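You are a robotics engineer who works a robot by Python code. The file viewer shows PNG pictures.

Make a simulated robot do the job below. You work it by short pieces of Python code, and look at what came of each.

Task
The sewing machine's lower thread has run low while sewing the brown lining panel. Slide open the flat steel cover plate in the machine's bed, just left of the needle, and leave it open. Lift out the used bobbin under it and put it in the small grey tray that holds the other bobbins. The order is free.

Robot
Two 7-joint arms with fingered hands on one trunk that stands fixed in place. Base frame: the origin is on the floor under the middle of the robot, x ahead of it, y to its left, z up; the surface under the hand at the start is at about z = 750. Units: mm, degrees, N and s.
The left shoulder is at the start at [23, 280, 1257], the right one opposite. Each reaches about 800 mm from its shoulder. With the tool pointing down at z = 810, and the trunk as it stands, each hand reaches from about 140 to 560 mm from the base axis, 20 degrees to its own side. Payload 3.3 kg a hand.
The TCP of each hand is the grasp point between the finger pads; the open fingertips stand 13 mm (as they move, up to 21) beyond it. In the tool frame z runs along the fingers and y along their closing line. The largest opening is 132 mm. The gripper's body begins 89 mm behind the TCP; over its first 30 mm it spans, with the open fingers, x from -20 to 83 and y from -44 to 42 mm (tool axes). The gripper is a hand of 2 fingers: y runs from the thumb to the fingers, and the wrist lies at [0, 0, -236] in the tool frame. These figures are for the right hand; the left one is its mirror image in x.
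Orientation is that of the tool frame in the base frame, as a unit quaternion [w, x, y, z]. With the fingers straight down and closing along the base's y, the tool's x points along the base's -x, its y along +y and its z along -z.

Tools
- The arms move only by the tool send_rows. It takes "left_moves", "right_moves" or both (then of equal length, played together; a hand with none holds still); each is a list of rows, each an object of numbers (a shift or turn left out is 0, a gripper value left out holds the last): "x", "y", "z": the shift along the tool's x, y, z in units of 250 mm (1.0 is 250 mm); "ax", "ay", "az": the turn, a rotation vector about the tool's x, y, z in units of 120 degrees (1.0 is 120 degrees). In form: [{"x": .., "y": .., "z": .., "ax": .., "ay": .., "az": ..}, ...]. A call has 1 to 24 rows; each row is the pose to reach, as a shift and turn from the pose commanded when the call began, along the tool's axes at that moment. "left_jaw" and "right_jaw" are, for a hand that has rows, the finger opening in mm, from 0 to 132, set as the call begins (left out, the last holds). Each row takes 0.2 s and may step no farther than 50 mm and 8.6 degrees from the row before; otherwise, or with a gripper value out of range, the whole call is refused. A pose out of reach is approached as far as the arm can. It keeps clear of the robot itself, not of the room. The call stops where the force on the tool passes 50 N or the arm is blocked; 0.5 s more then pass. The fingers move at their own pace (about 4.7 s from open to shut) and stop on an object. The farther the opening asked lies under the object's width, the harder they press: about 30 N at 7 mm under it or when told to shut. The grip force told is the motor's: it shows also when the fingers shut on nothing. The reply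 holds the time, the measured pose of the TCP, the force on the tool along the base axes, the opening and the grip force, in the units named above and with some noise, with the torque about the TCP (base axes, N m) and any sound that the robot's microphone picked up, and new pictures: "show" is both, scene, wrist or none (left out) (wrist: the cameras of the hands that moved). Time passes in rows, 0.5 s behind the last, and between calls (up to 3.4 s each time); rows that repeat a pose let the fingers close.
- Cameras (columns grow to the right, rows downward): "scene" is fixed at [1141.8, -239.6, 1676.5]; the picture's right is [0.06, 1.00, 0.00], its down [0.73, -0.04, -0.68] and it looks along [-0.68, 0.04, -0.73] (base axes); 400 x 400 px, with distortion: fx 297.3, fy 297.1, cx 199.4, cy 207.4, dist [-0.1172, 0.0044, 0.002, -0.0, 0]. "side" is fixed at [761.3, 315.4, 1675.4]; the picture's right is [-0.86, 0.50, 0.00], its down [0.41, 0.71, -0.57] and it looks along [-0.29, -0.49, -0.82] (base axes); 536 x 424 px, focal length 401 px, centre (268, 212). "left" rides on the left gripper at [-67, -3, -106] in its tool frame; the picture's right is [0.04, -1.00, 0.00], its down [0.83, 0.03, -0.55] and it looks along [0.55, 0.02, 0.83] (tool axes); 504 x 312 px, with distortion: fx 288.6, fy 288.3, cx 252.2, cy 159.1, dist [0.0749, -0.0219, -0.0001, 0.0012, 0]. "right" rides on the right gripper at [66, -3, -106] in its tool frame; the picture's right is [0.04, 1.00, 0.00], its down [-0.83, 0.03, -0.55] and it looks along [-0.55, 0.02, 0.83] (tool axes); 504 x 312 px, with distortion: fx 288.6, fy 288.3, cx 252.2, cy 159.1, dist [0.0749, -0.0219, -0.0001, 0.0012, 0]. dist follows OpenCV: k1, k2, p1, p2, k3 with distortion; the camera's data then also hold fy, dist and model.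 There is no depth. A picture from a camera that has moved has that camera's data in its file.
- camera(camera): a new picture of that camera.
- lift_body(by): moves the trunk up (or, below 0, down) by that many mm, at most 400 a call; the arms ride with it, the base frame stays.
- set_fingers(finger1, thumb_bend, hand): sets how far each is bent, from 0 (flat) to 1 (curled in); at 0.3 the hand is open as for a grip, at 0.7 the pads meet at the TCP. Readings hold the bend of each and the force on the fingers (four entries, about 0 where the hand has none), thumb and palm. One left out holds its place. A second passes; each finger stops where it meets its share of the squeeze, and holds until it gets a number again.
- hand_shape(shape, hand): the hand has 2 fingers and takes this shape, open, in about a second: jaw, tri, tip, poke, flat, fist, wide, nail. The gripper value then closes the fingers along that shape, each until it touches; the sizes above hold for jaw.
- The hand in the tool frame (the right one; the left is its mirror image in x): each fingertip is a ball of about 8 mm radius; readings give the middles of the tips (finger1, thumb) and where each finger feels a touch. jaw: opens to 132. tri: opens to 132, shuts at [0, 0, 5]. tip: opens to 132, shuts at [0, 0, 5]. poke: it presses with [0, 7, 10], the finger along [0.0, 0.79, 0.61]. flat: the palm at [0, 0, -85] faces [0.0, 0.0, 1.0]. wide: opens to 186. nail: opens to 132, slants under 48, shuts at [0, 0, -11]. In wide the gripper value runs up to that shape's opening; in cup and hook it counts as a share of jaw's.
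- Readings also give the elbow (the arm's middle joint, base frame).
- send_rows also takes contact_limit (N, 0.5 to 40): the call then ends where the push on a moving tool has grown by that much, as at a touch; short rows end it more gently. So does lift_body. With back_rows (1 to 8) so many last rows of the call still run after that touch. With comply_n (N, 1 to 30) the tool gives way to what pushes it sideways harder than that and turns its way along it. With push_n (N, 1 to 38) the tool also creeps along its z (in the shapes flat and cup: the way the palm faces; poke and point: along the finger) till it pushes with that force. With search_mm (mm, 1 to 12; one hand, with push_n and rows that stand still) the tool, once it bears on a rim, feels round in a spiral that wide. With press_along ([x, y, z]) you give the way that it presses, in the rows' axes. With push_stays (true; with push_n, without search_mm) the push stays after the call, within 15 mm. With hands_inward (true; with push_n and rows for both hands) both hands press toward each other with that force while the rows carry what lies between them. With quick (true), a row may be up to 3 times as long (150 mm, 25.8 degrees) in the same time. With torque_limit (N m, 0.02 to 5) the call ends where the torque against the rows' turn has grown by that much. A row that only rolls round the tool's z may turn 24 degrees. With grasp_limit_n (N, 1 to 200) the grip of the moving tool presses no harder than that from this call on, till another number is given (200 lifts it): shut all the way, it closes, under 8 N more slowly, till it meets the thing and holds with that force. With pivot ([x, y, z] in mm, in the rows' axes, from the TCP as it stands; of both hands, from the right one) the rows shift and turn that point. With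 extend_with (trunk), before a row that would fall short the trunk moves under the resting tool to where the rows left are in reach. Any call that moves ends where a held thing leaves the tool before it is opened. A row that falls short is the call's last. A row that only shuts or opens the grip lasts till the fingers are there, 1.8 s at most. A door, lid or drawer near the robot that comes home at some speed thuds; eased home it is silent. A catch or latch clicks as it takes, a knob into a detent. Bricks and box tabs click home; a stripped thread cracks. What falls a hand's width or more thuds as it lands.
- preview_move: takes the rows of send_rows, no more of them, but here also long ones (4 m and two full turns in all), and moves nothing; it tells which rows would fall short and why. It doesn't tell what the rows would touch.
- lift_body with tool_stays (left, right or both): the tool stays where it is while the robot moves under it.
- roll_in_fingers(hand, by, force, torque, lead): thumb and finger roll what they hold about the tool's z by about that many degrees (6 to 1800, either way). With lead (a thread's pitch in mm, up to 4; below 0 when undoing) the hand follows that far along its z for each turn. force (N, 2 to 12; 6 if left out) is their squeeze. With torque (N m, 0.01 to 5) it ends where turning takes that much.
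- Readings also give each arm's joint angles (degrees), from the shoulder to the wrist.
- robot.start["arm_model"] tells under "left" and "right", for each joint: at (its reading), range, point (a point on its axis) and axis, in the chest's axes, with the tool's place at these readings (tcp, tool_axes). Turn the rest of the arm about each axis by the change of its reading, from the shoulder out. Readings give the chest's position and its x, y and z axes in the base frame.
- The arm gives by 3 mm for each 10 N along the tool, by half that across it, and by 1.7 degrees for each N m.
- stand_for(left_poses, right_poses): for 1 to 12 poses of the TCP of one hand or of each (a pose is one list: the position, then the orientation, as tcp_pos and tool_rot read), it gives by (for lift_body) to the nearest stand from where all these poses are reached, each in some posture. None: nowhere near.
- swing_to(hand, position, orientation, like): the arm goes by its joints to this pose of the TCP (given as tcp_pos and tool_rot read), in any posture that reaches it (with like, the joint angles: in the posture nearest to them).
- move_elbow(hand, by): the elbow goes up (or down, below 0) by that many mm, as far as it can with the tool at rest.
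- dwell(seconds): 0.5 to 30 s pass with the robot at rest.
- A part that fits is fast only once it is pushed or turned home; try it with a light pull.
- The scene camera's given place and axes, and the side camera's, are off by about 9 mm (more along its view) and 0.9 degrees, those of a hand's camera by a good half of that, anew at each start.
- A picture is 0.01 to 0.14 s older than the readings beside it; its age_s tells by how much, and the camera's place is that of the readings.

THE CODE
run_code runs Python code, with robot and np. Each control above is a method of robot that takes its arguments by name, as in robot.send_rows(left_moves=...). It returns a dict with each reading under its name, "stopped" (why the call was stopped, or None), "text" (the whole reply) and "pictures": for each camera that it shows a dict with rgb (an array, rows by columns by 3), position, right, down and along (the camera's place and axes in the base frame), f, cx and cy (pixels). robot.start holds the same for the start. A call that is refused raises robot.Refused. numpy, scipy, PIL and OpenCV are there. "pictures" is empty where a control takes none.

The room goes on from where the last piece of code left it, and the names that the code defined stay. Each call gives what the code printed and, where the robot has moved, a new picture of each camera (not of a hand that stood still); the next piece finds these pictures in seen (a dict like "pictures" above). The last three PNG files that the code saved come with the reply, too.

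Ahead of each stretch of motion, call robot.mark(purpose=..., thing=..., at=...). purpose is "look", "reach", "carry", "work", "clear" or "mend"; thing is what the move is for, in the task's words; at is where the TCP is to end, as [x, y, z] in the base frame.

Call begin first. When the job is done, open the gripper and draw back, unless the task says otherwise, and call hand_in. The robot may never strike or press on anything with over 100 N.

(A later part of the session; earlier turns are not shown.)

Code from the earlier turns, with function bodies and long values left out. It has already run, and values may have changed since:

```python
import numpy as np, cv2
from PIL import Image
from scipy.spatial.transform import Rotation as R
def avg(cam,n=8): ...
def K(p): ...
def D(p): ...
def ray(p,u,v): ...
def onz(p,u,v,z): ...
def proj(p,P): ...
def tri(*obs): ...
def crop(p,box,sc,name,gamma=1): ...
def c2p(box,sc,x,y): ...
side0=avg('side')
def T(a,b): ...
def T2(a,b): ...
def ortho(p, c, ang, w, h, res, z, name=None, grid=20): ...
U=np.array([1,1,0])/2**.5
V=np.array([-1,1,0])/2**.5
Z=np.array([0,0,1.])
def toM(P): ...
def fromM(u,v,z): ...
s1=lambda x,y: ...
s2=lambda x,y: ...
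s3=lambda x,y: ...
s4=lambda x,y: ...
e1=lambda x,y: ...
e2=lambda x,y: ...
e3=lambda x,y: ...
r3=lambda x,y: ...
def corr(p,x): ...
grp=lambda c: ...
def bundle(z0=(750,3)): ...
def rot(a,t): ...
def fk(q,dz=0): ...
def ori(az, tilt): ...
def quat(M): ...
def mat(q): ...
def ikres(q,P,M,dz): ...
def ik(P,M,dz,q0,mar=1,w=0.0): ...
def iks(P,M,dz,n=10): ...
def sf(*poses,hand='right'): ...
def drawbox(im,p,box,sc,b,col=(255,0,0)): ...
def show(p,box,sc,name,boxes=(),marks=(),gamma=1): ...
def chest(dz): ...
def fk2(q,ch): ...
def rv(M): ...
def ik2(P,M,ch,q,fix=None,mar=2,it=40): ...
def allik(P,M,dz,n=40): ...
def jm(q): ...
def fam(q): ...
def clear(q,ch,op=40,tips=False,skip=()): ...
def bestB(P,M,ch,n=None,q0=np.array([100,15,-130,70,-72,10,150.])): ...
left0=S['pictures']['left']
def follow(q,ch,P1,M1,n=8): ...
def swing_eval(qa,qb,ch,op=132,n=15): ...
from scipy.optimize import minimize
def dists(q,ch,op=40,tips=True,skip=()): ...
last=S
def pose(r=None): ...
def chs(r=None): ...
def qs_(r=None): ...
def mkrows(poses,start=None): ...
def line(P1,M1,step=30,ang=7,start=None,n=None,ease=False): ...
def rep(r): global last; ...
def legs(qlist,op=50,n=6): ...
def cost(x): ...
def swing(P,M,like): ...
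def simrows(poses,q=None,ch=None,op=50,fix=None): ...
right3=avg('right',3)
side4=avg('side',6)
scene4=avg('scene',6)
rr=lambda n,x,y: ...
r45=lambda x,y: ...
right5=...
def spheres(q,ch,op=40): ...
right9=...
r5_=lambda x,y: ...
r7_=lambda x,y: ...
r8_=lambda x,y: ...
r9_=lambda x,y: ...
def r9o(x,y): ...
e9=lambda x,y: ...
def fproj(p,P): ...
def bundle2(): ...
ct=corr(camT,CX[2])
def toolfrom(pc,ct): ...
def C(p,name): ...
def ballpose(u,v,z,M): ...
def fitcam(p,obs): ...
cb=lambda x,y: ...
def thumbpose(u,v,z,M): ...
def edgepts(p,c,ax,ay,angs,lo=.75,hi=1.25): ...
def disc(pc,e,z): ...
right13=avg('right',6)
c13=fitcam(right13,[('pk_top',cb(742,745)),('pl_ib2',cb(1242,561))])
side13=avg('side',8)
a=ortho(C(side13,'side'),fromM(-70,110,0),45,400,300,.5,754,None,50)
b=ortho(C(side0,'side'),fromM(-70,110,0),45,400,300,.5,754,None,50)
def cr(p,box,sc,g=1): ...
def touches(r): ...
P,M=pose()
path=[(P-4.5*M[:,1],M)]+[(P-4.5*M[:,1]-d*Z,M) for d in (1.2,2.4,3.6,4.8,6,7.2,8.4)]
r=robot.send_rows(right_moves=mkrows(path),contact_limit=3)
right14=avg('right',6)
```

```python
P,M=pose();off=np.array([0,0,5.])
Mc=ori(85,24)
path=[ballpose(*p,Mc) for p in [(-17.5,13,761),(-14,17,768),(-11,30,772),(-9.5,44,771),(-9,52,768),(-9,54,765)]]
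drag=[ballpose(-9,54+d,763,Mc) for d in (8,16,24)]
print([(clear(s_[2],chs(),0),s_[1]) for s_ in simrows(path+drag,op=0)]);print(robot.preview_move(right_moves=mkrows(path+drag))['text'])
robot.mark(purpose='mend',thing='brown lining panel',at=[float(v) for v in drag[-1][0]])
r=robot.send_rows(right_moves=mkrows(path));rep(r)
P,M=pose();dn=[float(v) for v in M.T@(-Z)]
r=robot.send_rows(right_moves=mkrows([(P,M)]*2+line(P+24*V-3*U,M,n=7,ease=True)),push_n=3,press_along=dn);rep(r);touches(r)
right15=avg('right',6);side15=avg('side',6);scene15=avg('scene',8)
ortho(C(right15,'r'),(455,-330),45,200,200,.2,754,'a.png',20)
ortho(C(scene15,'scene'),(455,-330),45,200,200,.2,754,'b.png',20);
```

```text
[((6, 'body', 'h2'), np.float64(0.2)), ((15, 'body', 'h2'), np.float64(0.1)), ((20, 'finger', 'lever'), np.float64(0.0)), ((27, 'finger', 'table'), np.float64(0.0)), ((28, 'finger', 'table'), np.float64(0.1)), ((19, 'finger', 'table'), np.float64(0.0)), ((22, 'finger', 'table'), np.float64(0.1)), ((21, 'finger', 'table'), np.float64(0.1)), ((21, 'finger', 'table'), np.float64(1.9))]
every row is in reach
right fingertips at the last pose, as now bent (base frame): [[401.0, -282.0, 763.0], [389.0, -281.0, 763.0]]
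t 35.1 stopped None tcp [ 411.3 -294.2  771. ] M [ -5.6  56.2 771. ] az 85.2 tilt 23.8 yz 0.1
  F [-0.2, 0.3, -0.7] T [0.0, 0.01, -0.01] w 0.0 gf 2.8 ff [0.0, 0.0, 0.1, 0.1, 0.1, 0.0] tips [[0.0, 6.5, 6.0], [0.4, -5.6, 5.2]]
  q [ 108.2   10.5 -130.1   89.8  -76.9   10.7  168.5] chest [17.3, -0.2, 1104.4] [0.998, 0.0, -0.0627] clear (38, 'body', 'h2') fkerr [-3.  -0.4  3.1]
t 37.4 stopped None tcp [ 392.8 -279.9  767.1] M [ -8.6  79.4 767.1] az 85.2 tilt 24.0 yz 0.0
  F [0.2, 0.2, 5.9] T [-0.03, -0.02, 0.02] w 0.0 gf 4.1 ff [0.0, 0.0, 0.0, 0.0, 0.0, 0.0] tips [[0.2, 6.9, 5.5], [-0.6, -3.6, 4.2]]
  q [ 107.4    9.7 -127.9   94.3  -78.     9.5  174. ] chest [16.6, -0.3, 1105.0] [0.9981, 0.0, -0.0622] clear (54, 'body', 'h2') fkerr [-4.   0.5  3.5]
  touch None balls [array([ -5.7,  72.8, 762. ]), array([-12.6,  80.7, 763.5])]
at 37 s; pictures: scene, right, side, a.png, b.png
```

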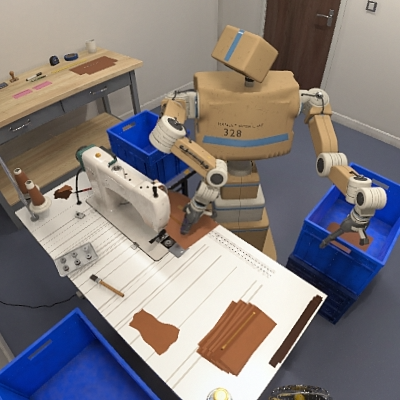

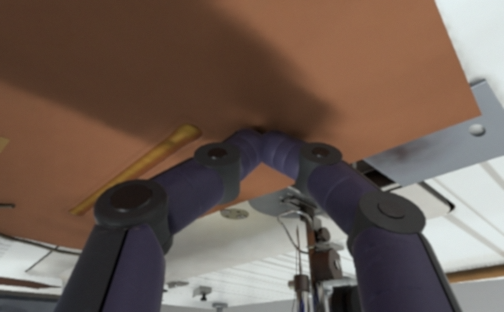

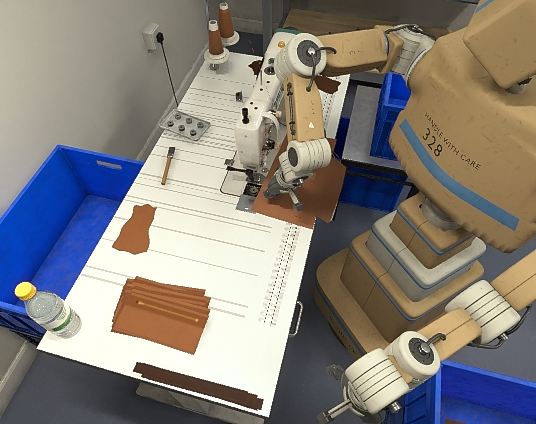

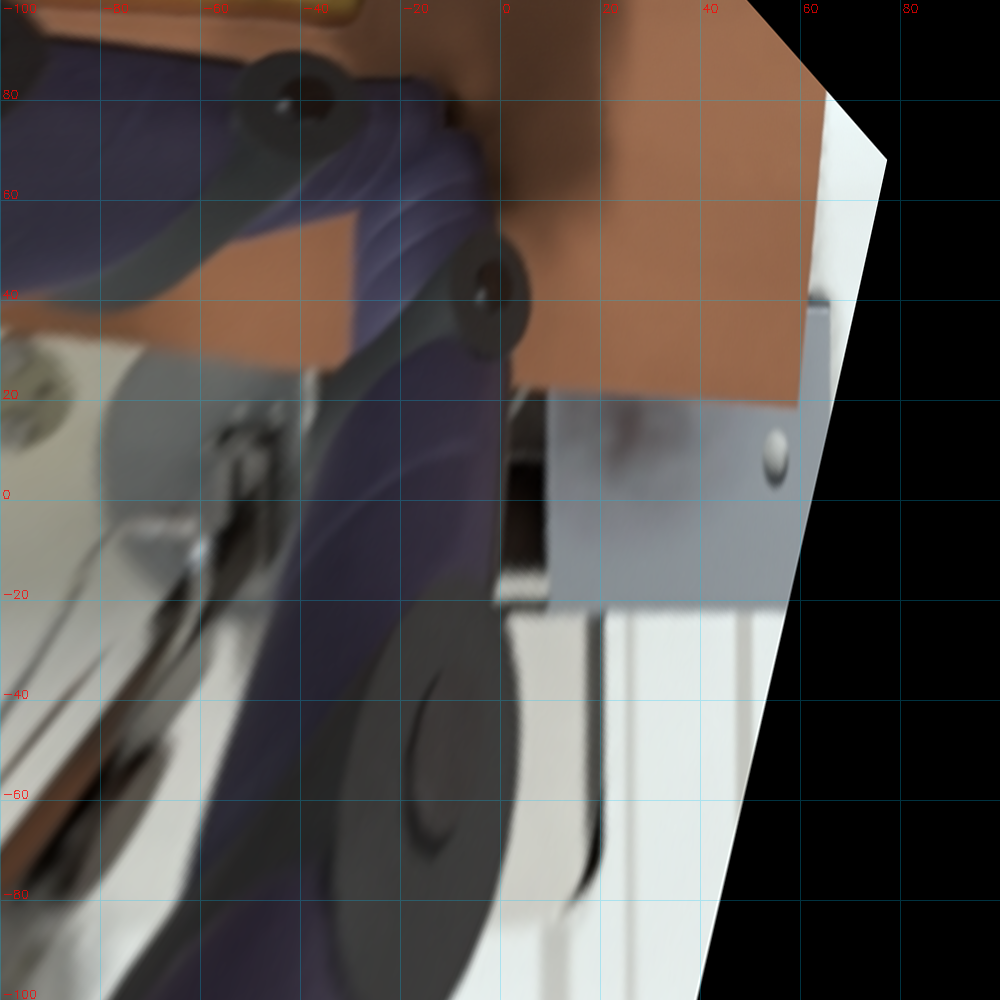

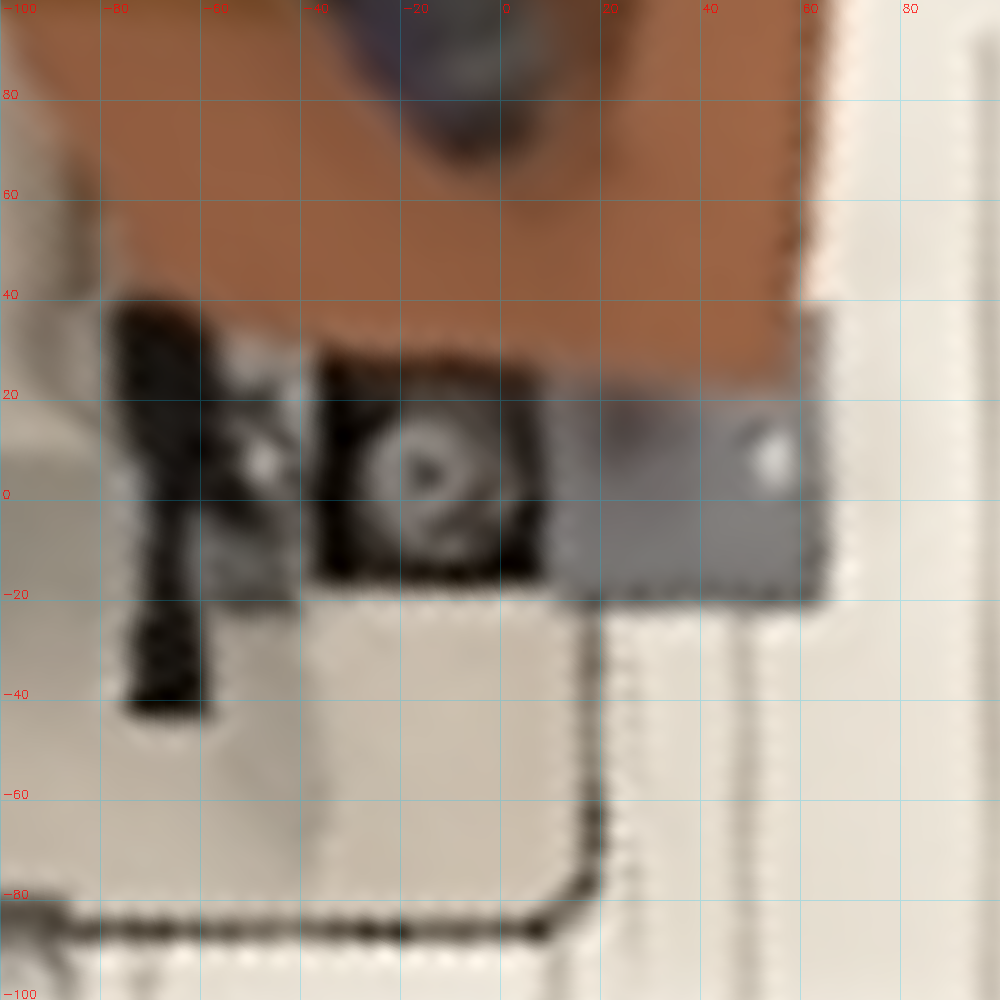

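```python
P,M=pose();dn=[float(v) for v in M.T@(-Z)]
path=line(P+15*V-3*U,ori(90,24),n=5)
print(robot.preview_move(right_moves=mkrows(path))['text'])
robot.mark(purpose='mend',thing='brown lining panel',at=[float(v) for v in path[-1][0]])
r=robot.send_rows(right_moves=mkrows(path),push_n=4.5,press_along=dn);rep(r);touches(r)
right16=avg('right',6);side16=avg('side',12);scene16=avg('scene',12)
ortho(C(right16,'r'),(455,-330),45,200,200,.2,754,'a.png',20)
Image.fromarray(np.hstack([ortho(C(scene16,'scene'),fromM(-10,10,0),45,90,90,.12,754,None,10),ortho(C(side16,'side'),fromM(-10,10,0),45,90,90,.12,754,None,10)])).save('b.png')
a=ortho(C(side16,'side'),fromM(-90,140,0),45,440,320,.55,754,None,50);b=ortho(C(side0,'side'),fromM(-90,140,0),45,440,320,.55,754,None,50)
Image.fromarray(np.vstack([a,b])).save('c.png')
```

```text
every row is in reach
right fingertips at the last pose, as now bent (base frame): [[386.0, -275.0, 761.0], [375.0, -274.0, 762.0]]
t 38.7 stopped None tcp [ 379.3 -271.6  766.7] M [-12.2  94.8 766.7] az 89.6 tilt 24.2 yz -0.2
  F [0.2, 0.8, 3.6] T [0.0, 0.01, -0.02] w 0.0 gf 5.4 ff [0.0, 0.0, 0.1, 0.1, 0.0, 0.0] tips [[0.2, 6.9, 5.5], [-0.6, -3.6, 4.2]]
  q [ 105.5   10.8 -123.2   98.8  -82.1    5.4  174.2] chest [16.8, -0.4, 1104.9] [0.9981, 0.0, -0.0624] clear (62, 'body', 'guard') fkerr [-2.4 -0.7  4. ]
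  touch None balls [array([ -8.9,  88.5, 761.6]), array([-16.4,  95.8, 763.1])]
at 39 s; pictures: scene, right, side, a.png, b.png, c.png
```

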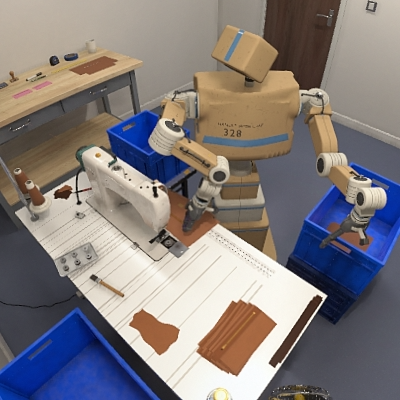

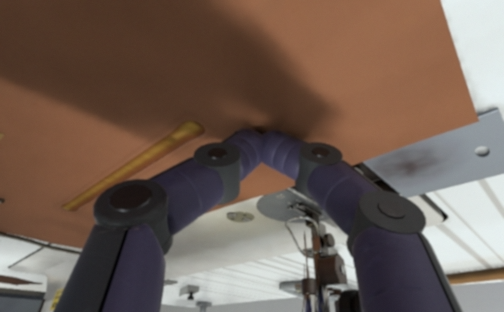

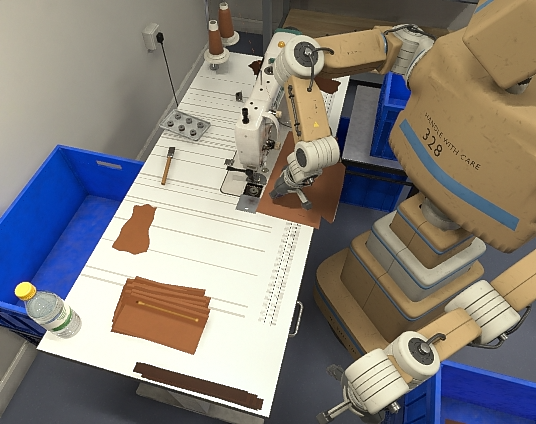

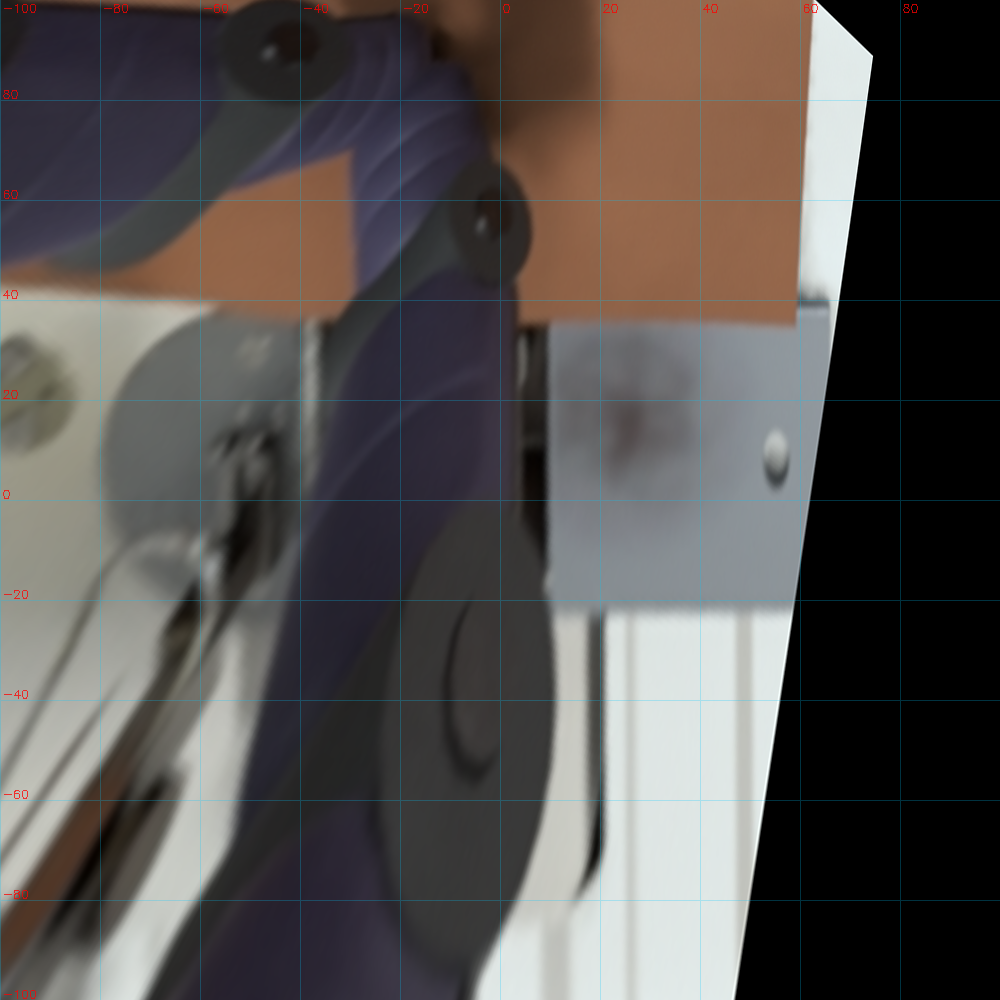

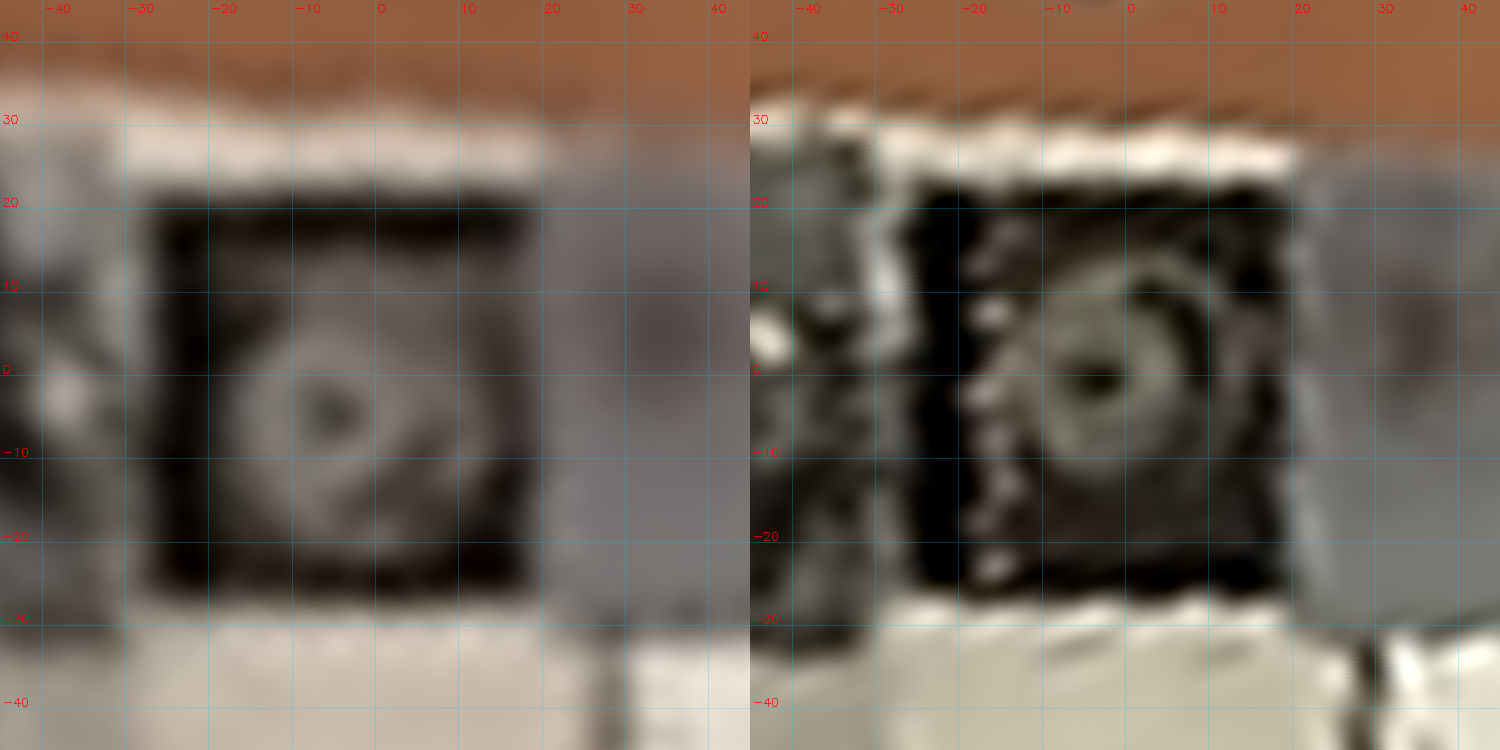

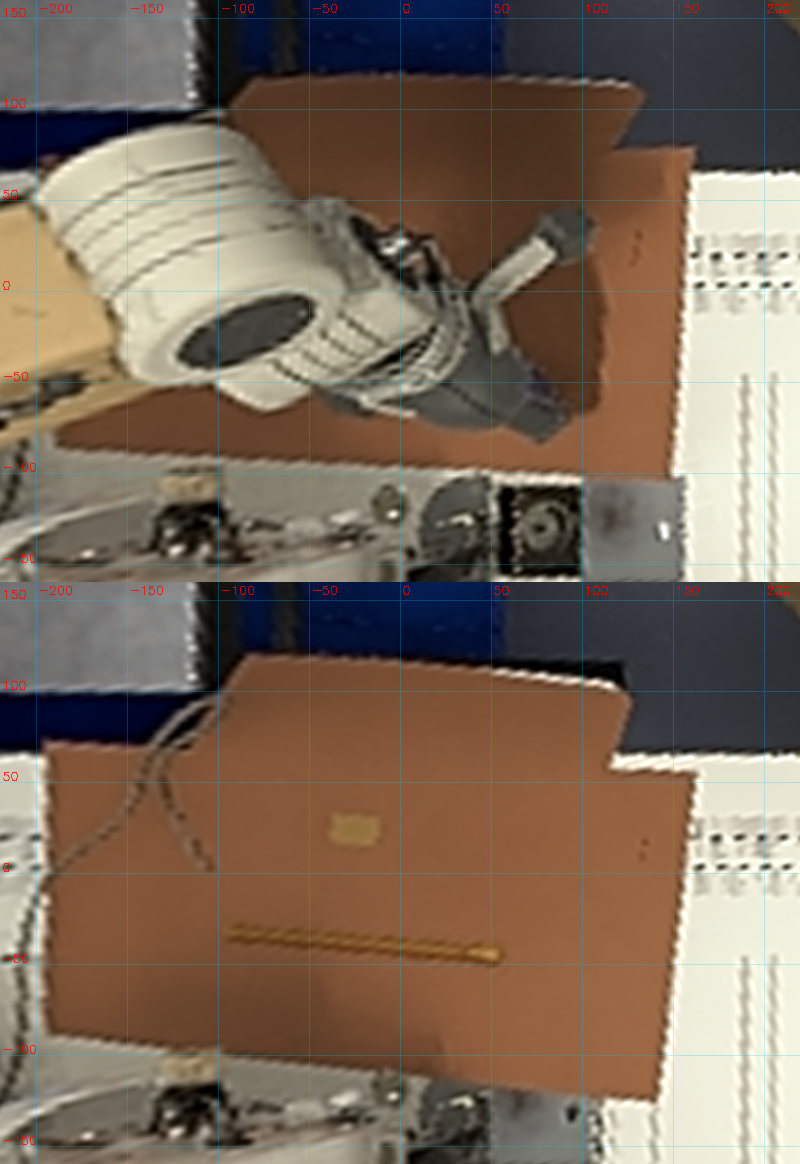

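```python
def Mm(az,tilt,roll=0):
    return np.array([U,V,Z])@ori(az,tilt)@R.from_rotvec([np.radians(roll),0,0]).as_matrix()
WALL=[(0,-1,36.8,752.3),(0,-1,41.5,754),(0,1,10,754),(1,-1,16.2,752.3),(1,-1,22,754),(1,1,32.9,752.3),(1,1,39,755)]
def gaps(c,M,w):
    out=[]
    for s,k1,k2 in ((1,(15.7,-17.5),(37,-47)),(-1,(9.6,-21.6),(27,-51))):
        b=np.array([0,s*(w/2+8.3),5]);p1=b+[0,s*k1[0],k1[1]];p2=b+[0,s*k2[0],k2[1]]
        Pp=np.vstack([np.linspace(b,p1,25),np.linspace(p1,p2,10)])-[0,0,5];Pp=Pp@M.T+c
        for ax,sg,d,z in WALL:
            out.append(np.hypot(np.maximum(0,d-sg*Pp[:,ax]),np.maximum(0,Pp[:,2]-z)).min()-8)
    return np.array(out)
for tilt in (21,24.5):
  for w in (21,18.5,16):
    for lim in (0.01,1.5):
        f=lambda x:gaps(np.array([-16.7+x[0],8.5+x[1],x[2]]),Mm(x[3],tilt),w)
        s=minimize(lambda x:x[2],[0,0,753,85],constraints=[{'type':'ineq','fun':f},{'type':'ineq','fun':lambda x:lim**2-x[0]**2-x[1]**2}],method='SLSQP')
        print(tilt,w,lim,s.x.round(1),f(s.x)[[2,3,7,12]].round(1))
print('r11',gaps(np.array([-16.5,7.9,750.5]),Mm(85.6,24.5),20.4)[[2,3,7,12]].round(1))
print('r10 stop',gaps(np.array([-16.7,8.6,752.5]),Mm(81,25),21.5)[[2,3,7,12]].round(1))
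```

```text
21 21 0.01 [  0.   -0.  751.2  85. ] [ 0.9  0.8 -0.   0. ]
21 21 1.5 [  0.2  -0.5 750.2  85.6] [ 0. -0.  0.  0.]
21 18.5 0.01 [ -0.   -0.  749.3  86.1] [0.  1.1 0.5 0. ]
21 18.5 1.5 [ -0.6  -0.6 748.5  85.5] [-0. -0.  0. -0.]
21 16 0.01 [ -0.   -0.  748.1  85.1] [0.  1.1 1.5 0. ]
21 16 1.5 [ -1.3  -0.7 746.8  85.4] [0.  0.  0.1 0. ]
24.5 21 0.01 [  0.   -0.  751.7  85.1] [ 0.8  1.1 -0.   0. ]
24.5 21 1.5 [  0.   -0.7 750.6  85.1] [0. 0. 0. 0.]
24.5 18.5 0.01 [ -0.   -0.  750.   85.9] [0.  1.5 0.6 0. ]
24.5 18.5 1.5 [ -0.8  -0.9 748.9  85. ] [0. 0. 0. 0.]
24.5 16 0.01 [ -0.   -0.  748.9  84.9] [0.  1.6 1.6 0. ]
24.5 16 1.5 [ -1.1  -1.  747.5  84.3] [ 0.  -0.   0.6 -0. ]
r11 [-0.2  0.4  0.3  0.1]
r10 stop [ 2.2  0.4  0.9 -0.5]
at 39 s; pictures: none, as the robot has not moved
```

```python
P,M=pose();Mg=ori(85.5,22)
path=[(P+6*Z,M),(P+12*Z-5*V,M)]+line(*ballpose(-13.5,12,764,Mg),n=7,start=(P+14*Z-8*V,M),ease=True)
path=[(p+np.sin(np.pi*max(0,i-1)/7)*5*Z,m) for i,(p,m) in enumerate(path)]
print([(toM(p+m@off),s_[0]) for (p,m),s_ in zip(path,simrows(path,op=19))]);print(robot.preview_move(right_moves=mkrows(path))['text'])
robot.mark(purpose='reach',thing='used bobbin',at=[float(v) for v in ballpose(-17.5,8,749,Mg)[0]])
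r=robot.send_rows(right_moves=mkrows(path),right_jaw=19);rep(r);touches(r)
right17=avg('right',8);scene17=avg('scene',6)
crop(right17,(142,50,372,200),6,'a.png',.6)
ortho(C(right17,'r'),fromM(-10,10,0),45,90,90,.1,747,'b.png',10);
```

```text
[(array([-13.7,  93.4, 768.1]), (5, 'tip', 'table')), (array([-13.7,  88.4, 774.1]), (12, 'tip', 'table')), (array([-13.7,  78.1, 777.1]), (15, 'tip', 'table')), (array([-13.7,  67.6, 777.1]), (15, 'tip', 'table')), (array([-13.6,  55.2, 776. ]), (14, 'tip', 'table')), (array([-13.6,  42.2, 773.9]), (12, 'tip', 'table')), (array([-13.6,  29.8, 770.8]), (9, 'tip', 'table')), (array([-13.5,  19.3, 767.4]), (5, 'tip', 'table')), (array([-13.5,  12. , 764. ]), (2, 'tip', 'table'))]
every row is in reach
right fingertips at the last pose, as now bent (base frame): [[444.0, -332.0, 762.0], [433.0, -331.0, 763.0]]
t 41.1 stopped None tcp [ 437.8 -330.6  768.6] M [-12.6  11.7 768.6] az 85.7 tilt 21.8 yz -0.1
  F [0.2, -0.2, 0.4] T [-0.02, 0.03, 0.0] w 19.5 gf 0.0 ff [0.0, 0.1, 0.0, 0.0, 0.1, 0.0] tips [[-0.7, 16.5, 5.0], [0.6, -17.9, 4.8]]
  q [ 107.8   15.  -132.6   83.5  -73.9   10.6  158.2] chest [17.1, -0.1, 1104.5] [0.998, 0.0, -0.0625] clear (5, 'body', 'h2') fkerr [-3.4  2.   1.5]
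  touch None balls [array([ -3.7,  -2.4, 764.2]), array([-25.2,  24.5, 763.9])]
at 41 s; pictures: scene, right, side, a.png, b.png
```

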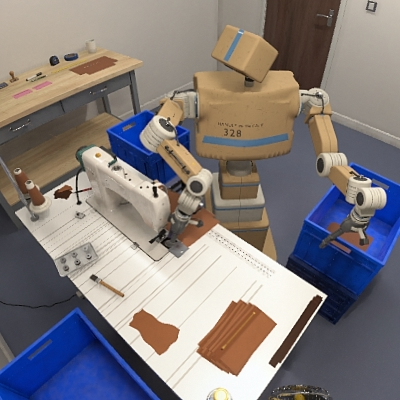

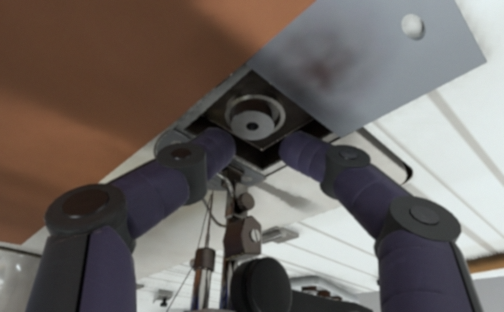

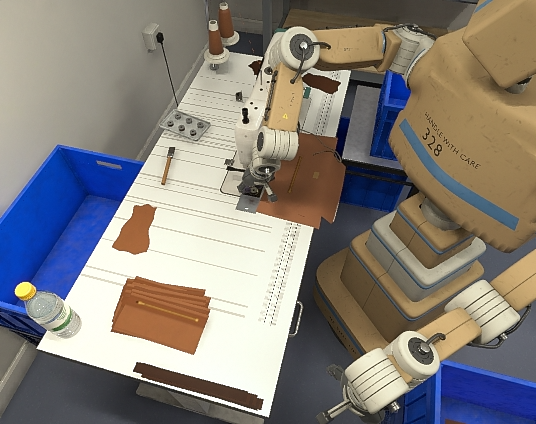

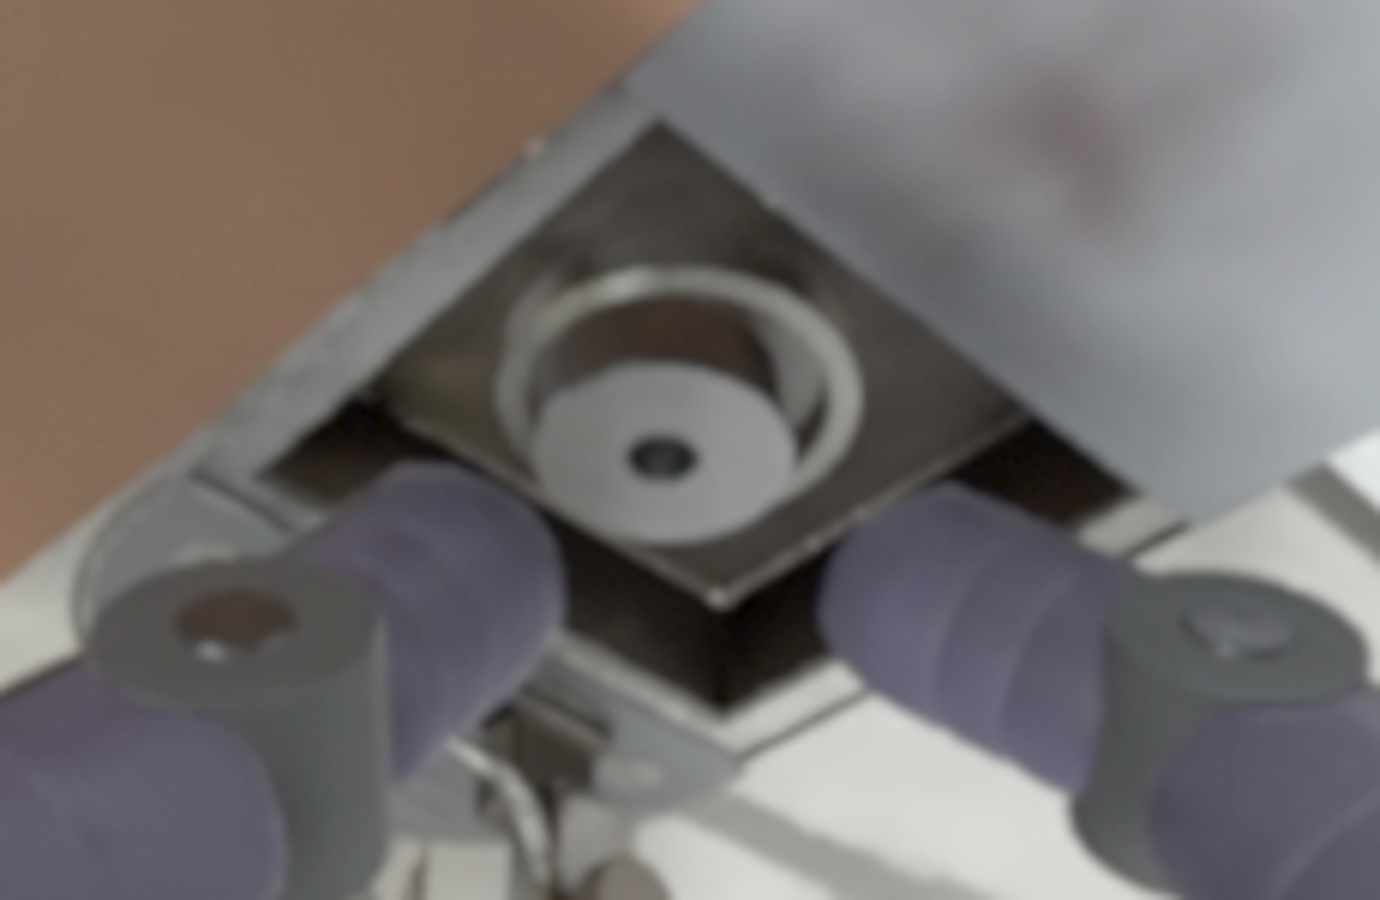

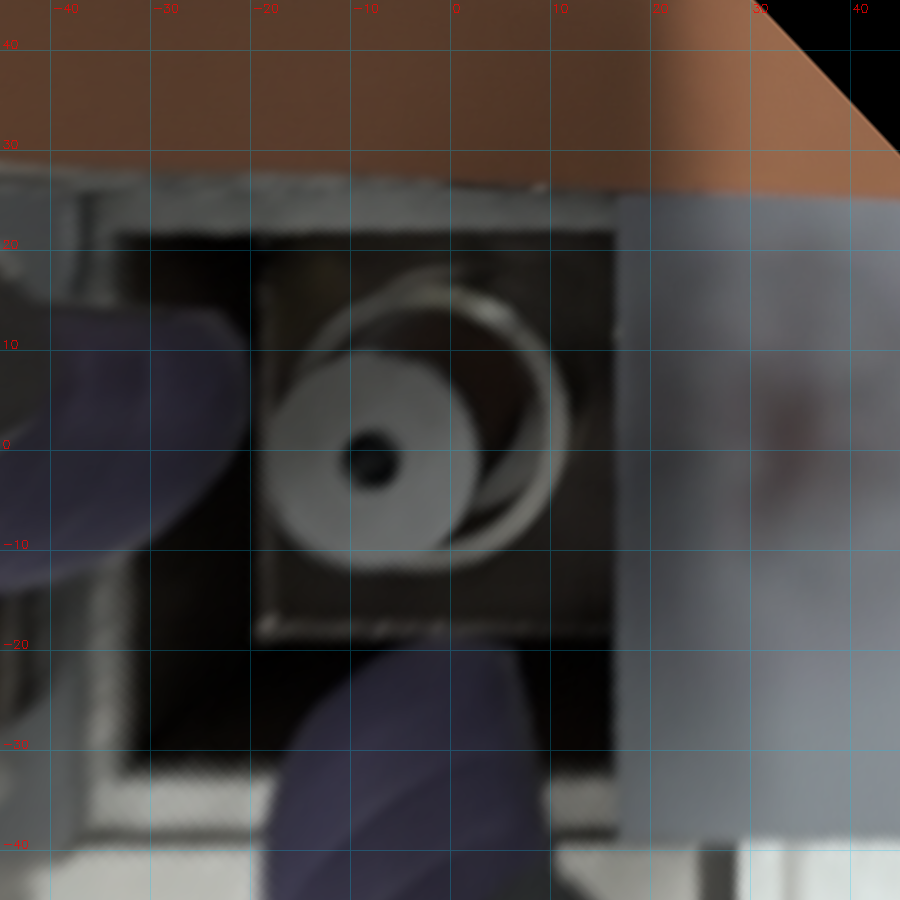

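```python
c17=fitcam(right17,[('pk_bot',cb(719,606)),('pk_top',cb(722,722)),('pl_ib2',cb(1199,530)),('nub2',(413,26))])
e=edgepts(c17,cb(663,454),22,15.3,np.r_[0:360:6]);cc,rad,er=disc(c17,e,747);print(toM(cc),rad,er)
Pt,Mt=toolfrom(c17,ct);Mt=R.from_matrix(Mt).as_matrix();print('tcp',toM(Pt),'wall +v',toM(onz(c17,*cb(257,472),752.3)),toM(onz(c17,*cb(640,137),752.3)))
# middle between the tips, from the picture
o,d=ray(ct,*cb((567+818)/2,595));print('mid',o+d*(-o[0]/d[0]))
```

```text
corr [ 0.09  0.12  2.17  0.05 -0.04  0.04] res [ 0.8  0.9  0.1 -0.9 -1.6 -1.3  0.6  0.9]
[-18.3   8.7 747. ] 10.74504872574066 0.17579082338465657
tcp [-11.5  11.  768.3] wall +v [-36.6  34.  752.3] [  7.1  33.9 752.3]
mid [ 0.         -0.24419164  4.14699786]
at 41 s; pictures: none, as the robot has not moved
```

```python
Ps=(Pt+pose()[0])/2;off=np.array([0,-.25,5.])
path=[ballpose(u,v,z,Mg) for u,v,z in [(-15.3,10,761),(-16.6,9.1,758),(-17.6,8.5,755.5),(-17.7,8.5,753),(-17.7,8.5,751),(-17.7,8.5,749.5),(-17.7,8.5,748),(-17.7,8.5,747)]]
r=robot.send_rows(right_moves=mkrows(path,start=(Ps,Mt)),contact_limit=14);rep(r);touches(r)
right18=avg('right',8)
crop(right18,(142,50,372,200),6,'a.png',.6)
```

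```text
t 43.2 stopped None tcp [ 436.4 -333.9  751.9] M [-15.9  10.4 751.9] az 85.8 tilt 21.9 yz 0.1
  F [-1.2, -0.5, 2.8] T [0.01, -0.08, -0.05] w 18.9 gf 0.0 ff [3.9, 0.0, 0.0, 0.0, 0.4, 0.0] tips [[0.3, 16.0, 5.3], [0.6, -17.9, 4.8]]
  q [ 105.6   15.4 -133.1   82.8  -72.6    8.7  158.2] chest [17.4, 0.8, 1106.3] [0.9981, -0.0001, -0.062] clear (6, 'body', 'h1') fkerr [-2.7  1.8  3.9]
  touch [[5.6, 29.4, -0.6], [1.4, -15.8, 5.9]] balls [array([ -6.7,  -2.8, 746.9]), array([-28.5,  23.1, 747.2])]
  touch M [array([  7.4,  -8.3, 750.4]), array([-26.9,  21.8, 745.9])]
at 43 s; pictures: scene, right, side, a.png
```

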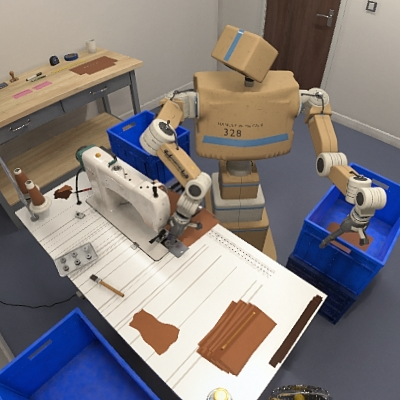

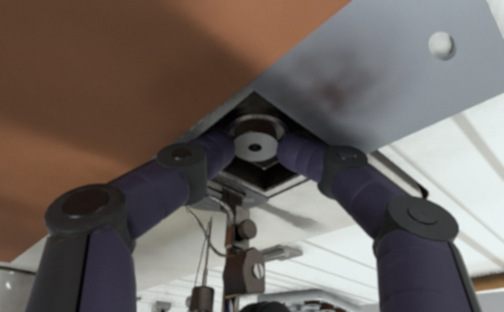

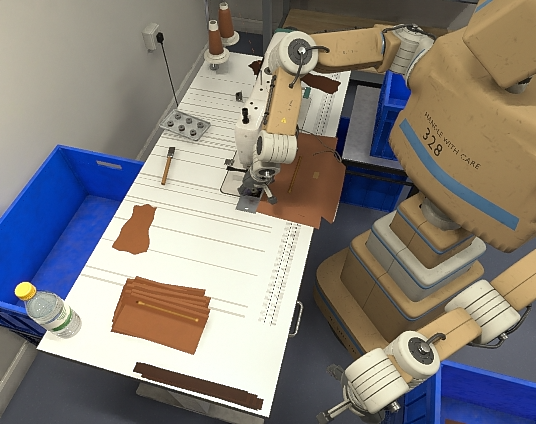

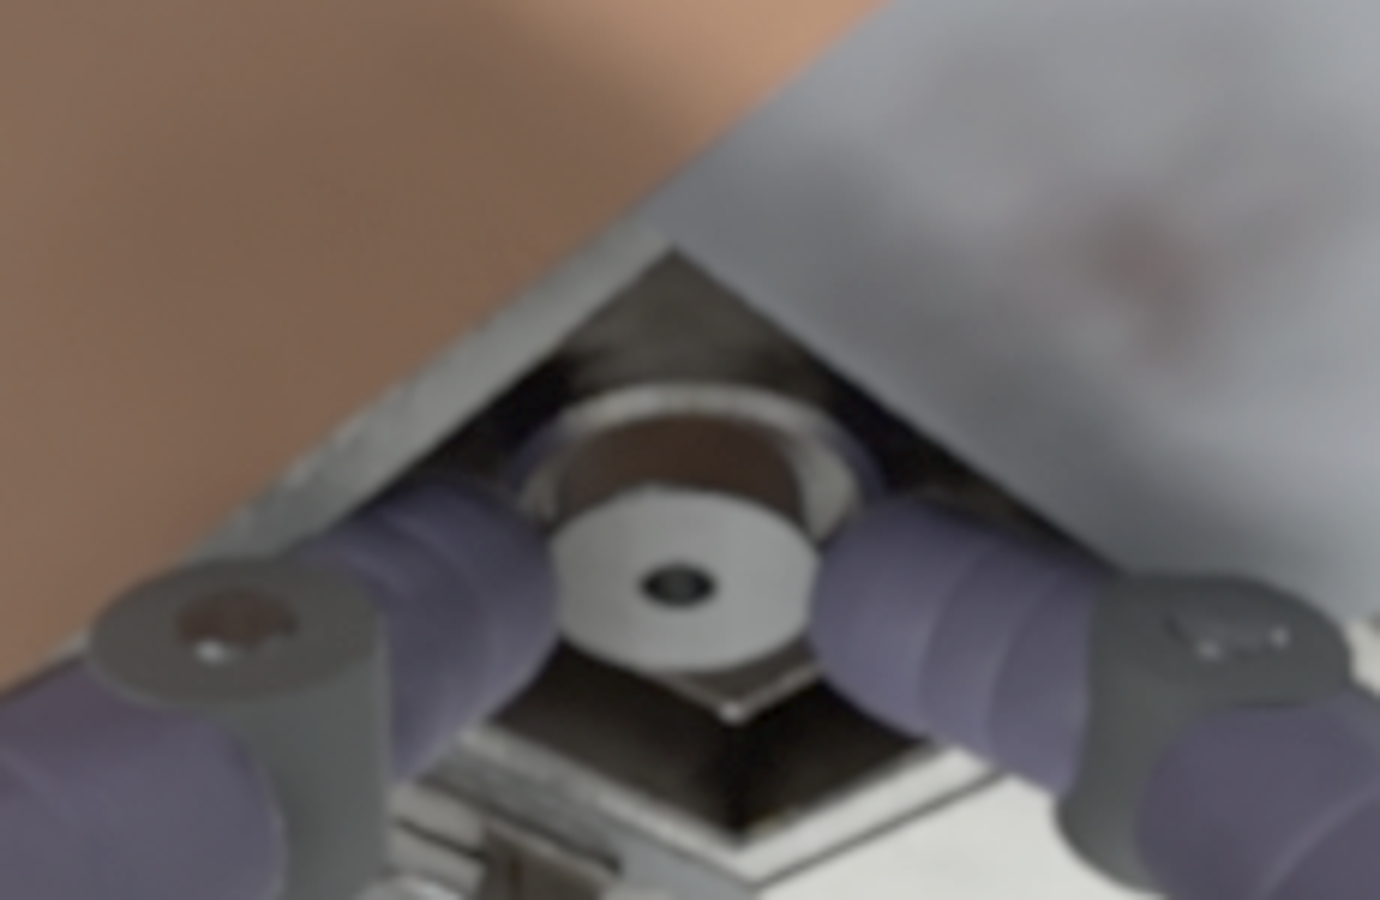

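```python
P,M=pose();h=M[:,0]*[1,1,0];h/=np.linalg.norm(h)
path=[(P-1.2*h-.5*Z,M),(P-2.2*h-1.5*Z,M),(P-2.2*h-2.5*Z,M),(P-2.2*h-3.5*Z,M)]
r=robot.send_rows(right_moves=mkrows(path),contact_limit=10);rep(r);touches(r)
right19=avg('right',8)
crop(right19,(142,50,372,200),6,'a.png',.6)
```

```text
t 44.5 stopped None tcp [ 435.7 -336.8  749.8] M [-18.5   8.8 749.8] az 85.4 tilt 21.9 yz 0.4
  F [-1.5, -1.5, 9.4] T [0.0, -0.08, -0.02] w 19.6 gf 0.0 ff [7.0, 0.1, 0.0, 0.0, 3.4, 0.1] tips [[-0.6, 19.1, 4.3], [-0.2, -17.7, 3.9]]
  q [ 105.4   15.9 -133.1   83.2  -72.5    8.   158.4] chest [17.0, 1.2, 1106.3] [0.9981, 0.0, -0.0615] clear (4, 'body', 'h1') fkerr [-2.9  2.1  4.5]
  touch [[3.6, 21.9, 5.9], [3.8, -18.0, 13.1]] balls [array([ -7.7,  -7.1, 746.2]), array([-31.2,  21.2, 746.1])]
  touch M [array([ -3.3,  -7.1, 743.1]), array([-31.1,  21.6, 736.1])]
at 44 s; pictures: scene, side, a.png
```

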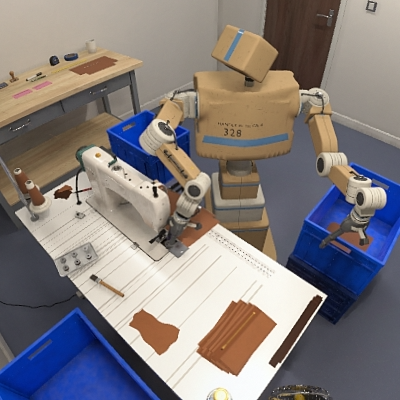

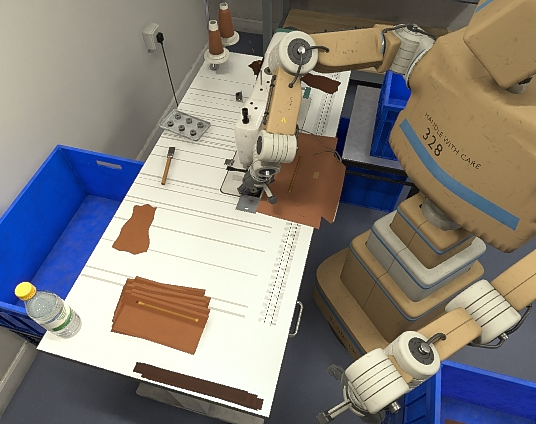

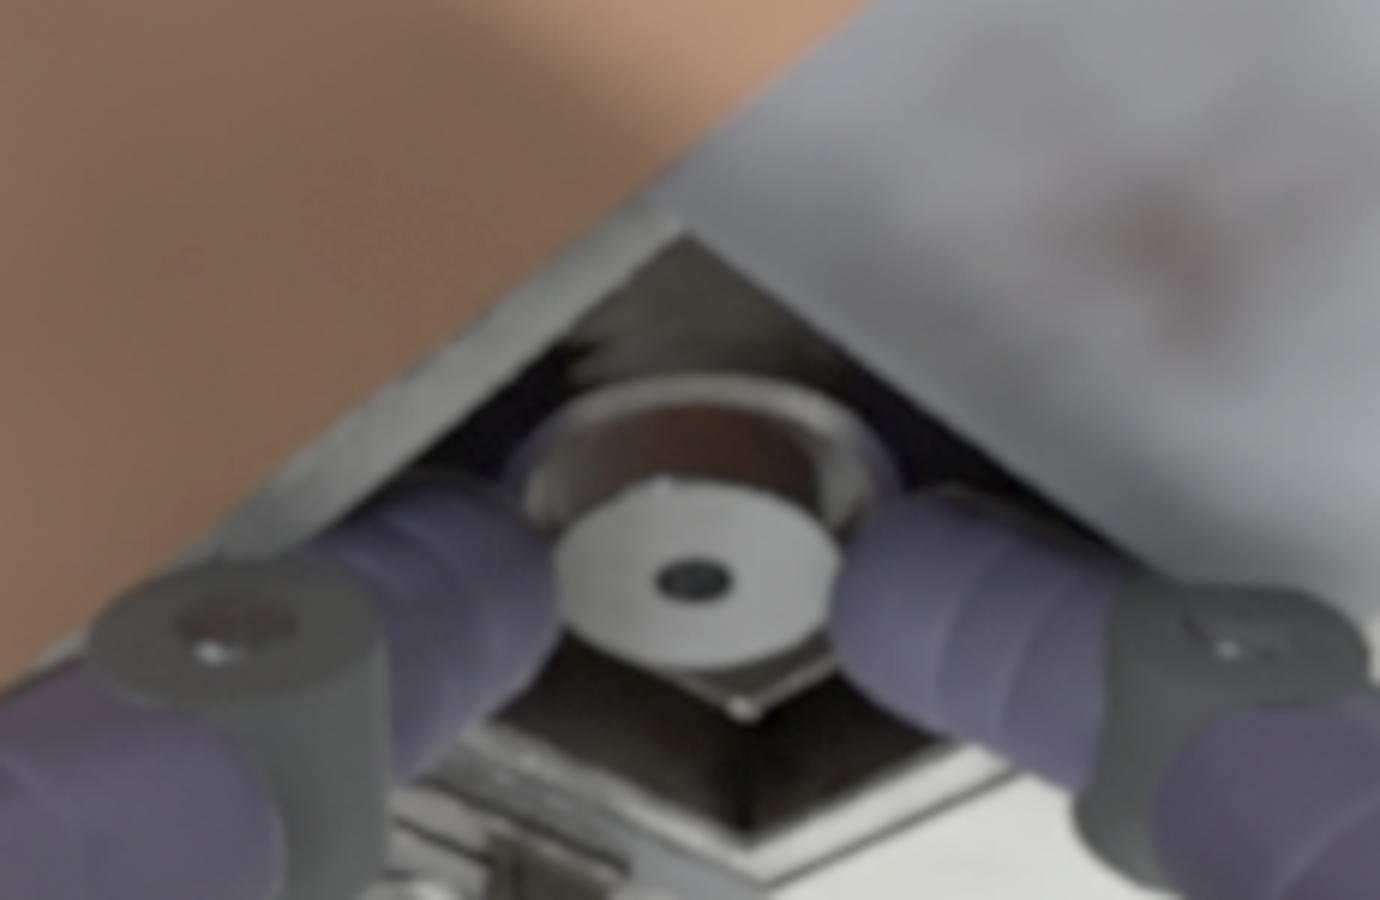

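```python
P,M=pose()
r=robot.send_rows(right_moves=mkrows([(P+1*Z,M)]*2),right_jaw=0,grasp_limit_n=7);rep(r);touches(r)
right20=avg('right',4);crop(right20,(142,50,372,200),6,'a.png',.6)
if r['right_grip_width']>17:
    P,M=pose()
    robot.mark(purpose='carry',thing='used bobbin',at=[float(v) for v in fromM(-209,-258,770)])
    r=robot.send_rows(right_moves=mkrows([(P+d*Z+s*h,M) for d,s in ((3,0),(8,.5),(15,3),(23,7))]));rep(r);touches(r)
    right21=avg('right',6);crop(right21,(142,50,372,200),6,'b.png',.6)
```

```text
t 45.5 stopped None tcp [ 436.7 -336.7  751.1] M [-17.7   8.2 751.1] az 85.6 tilt 22.0 yz 0.2
  F [1.0, -0.9, 5.8] T [-0.04, -0.05, -0.03] w 16.8 gf 6.9 ff [9.1, 0.1, 0.0, 0.0, 7.3, 0.1] tips [[-0.2, 15.1, 4.5], [0.4, -14.1, 4.1]]
  q [ 105.4   15.8 -133.1   83.   -72.6    8.1  158.4] chest [17.6, 1.1, 1106.2] [0.9981, 0.0, -0.0621] clear (4, 'body', 'h1') fkerr [-3.1  1.9  3.3]
  touch [[2.8, 13.7, 10.4], [0.9, -11.4, 8.1]] balls [array([ -9.3,  -4.5, 747.1]), array([-27.7,  18.1, 747.1])]
  touch M [array([ -9.7,  -3.1, 740.5]), array([-26.8,  15.4, 743.2])]
at 46 s; pictures: scene, right, side, a.png
```

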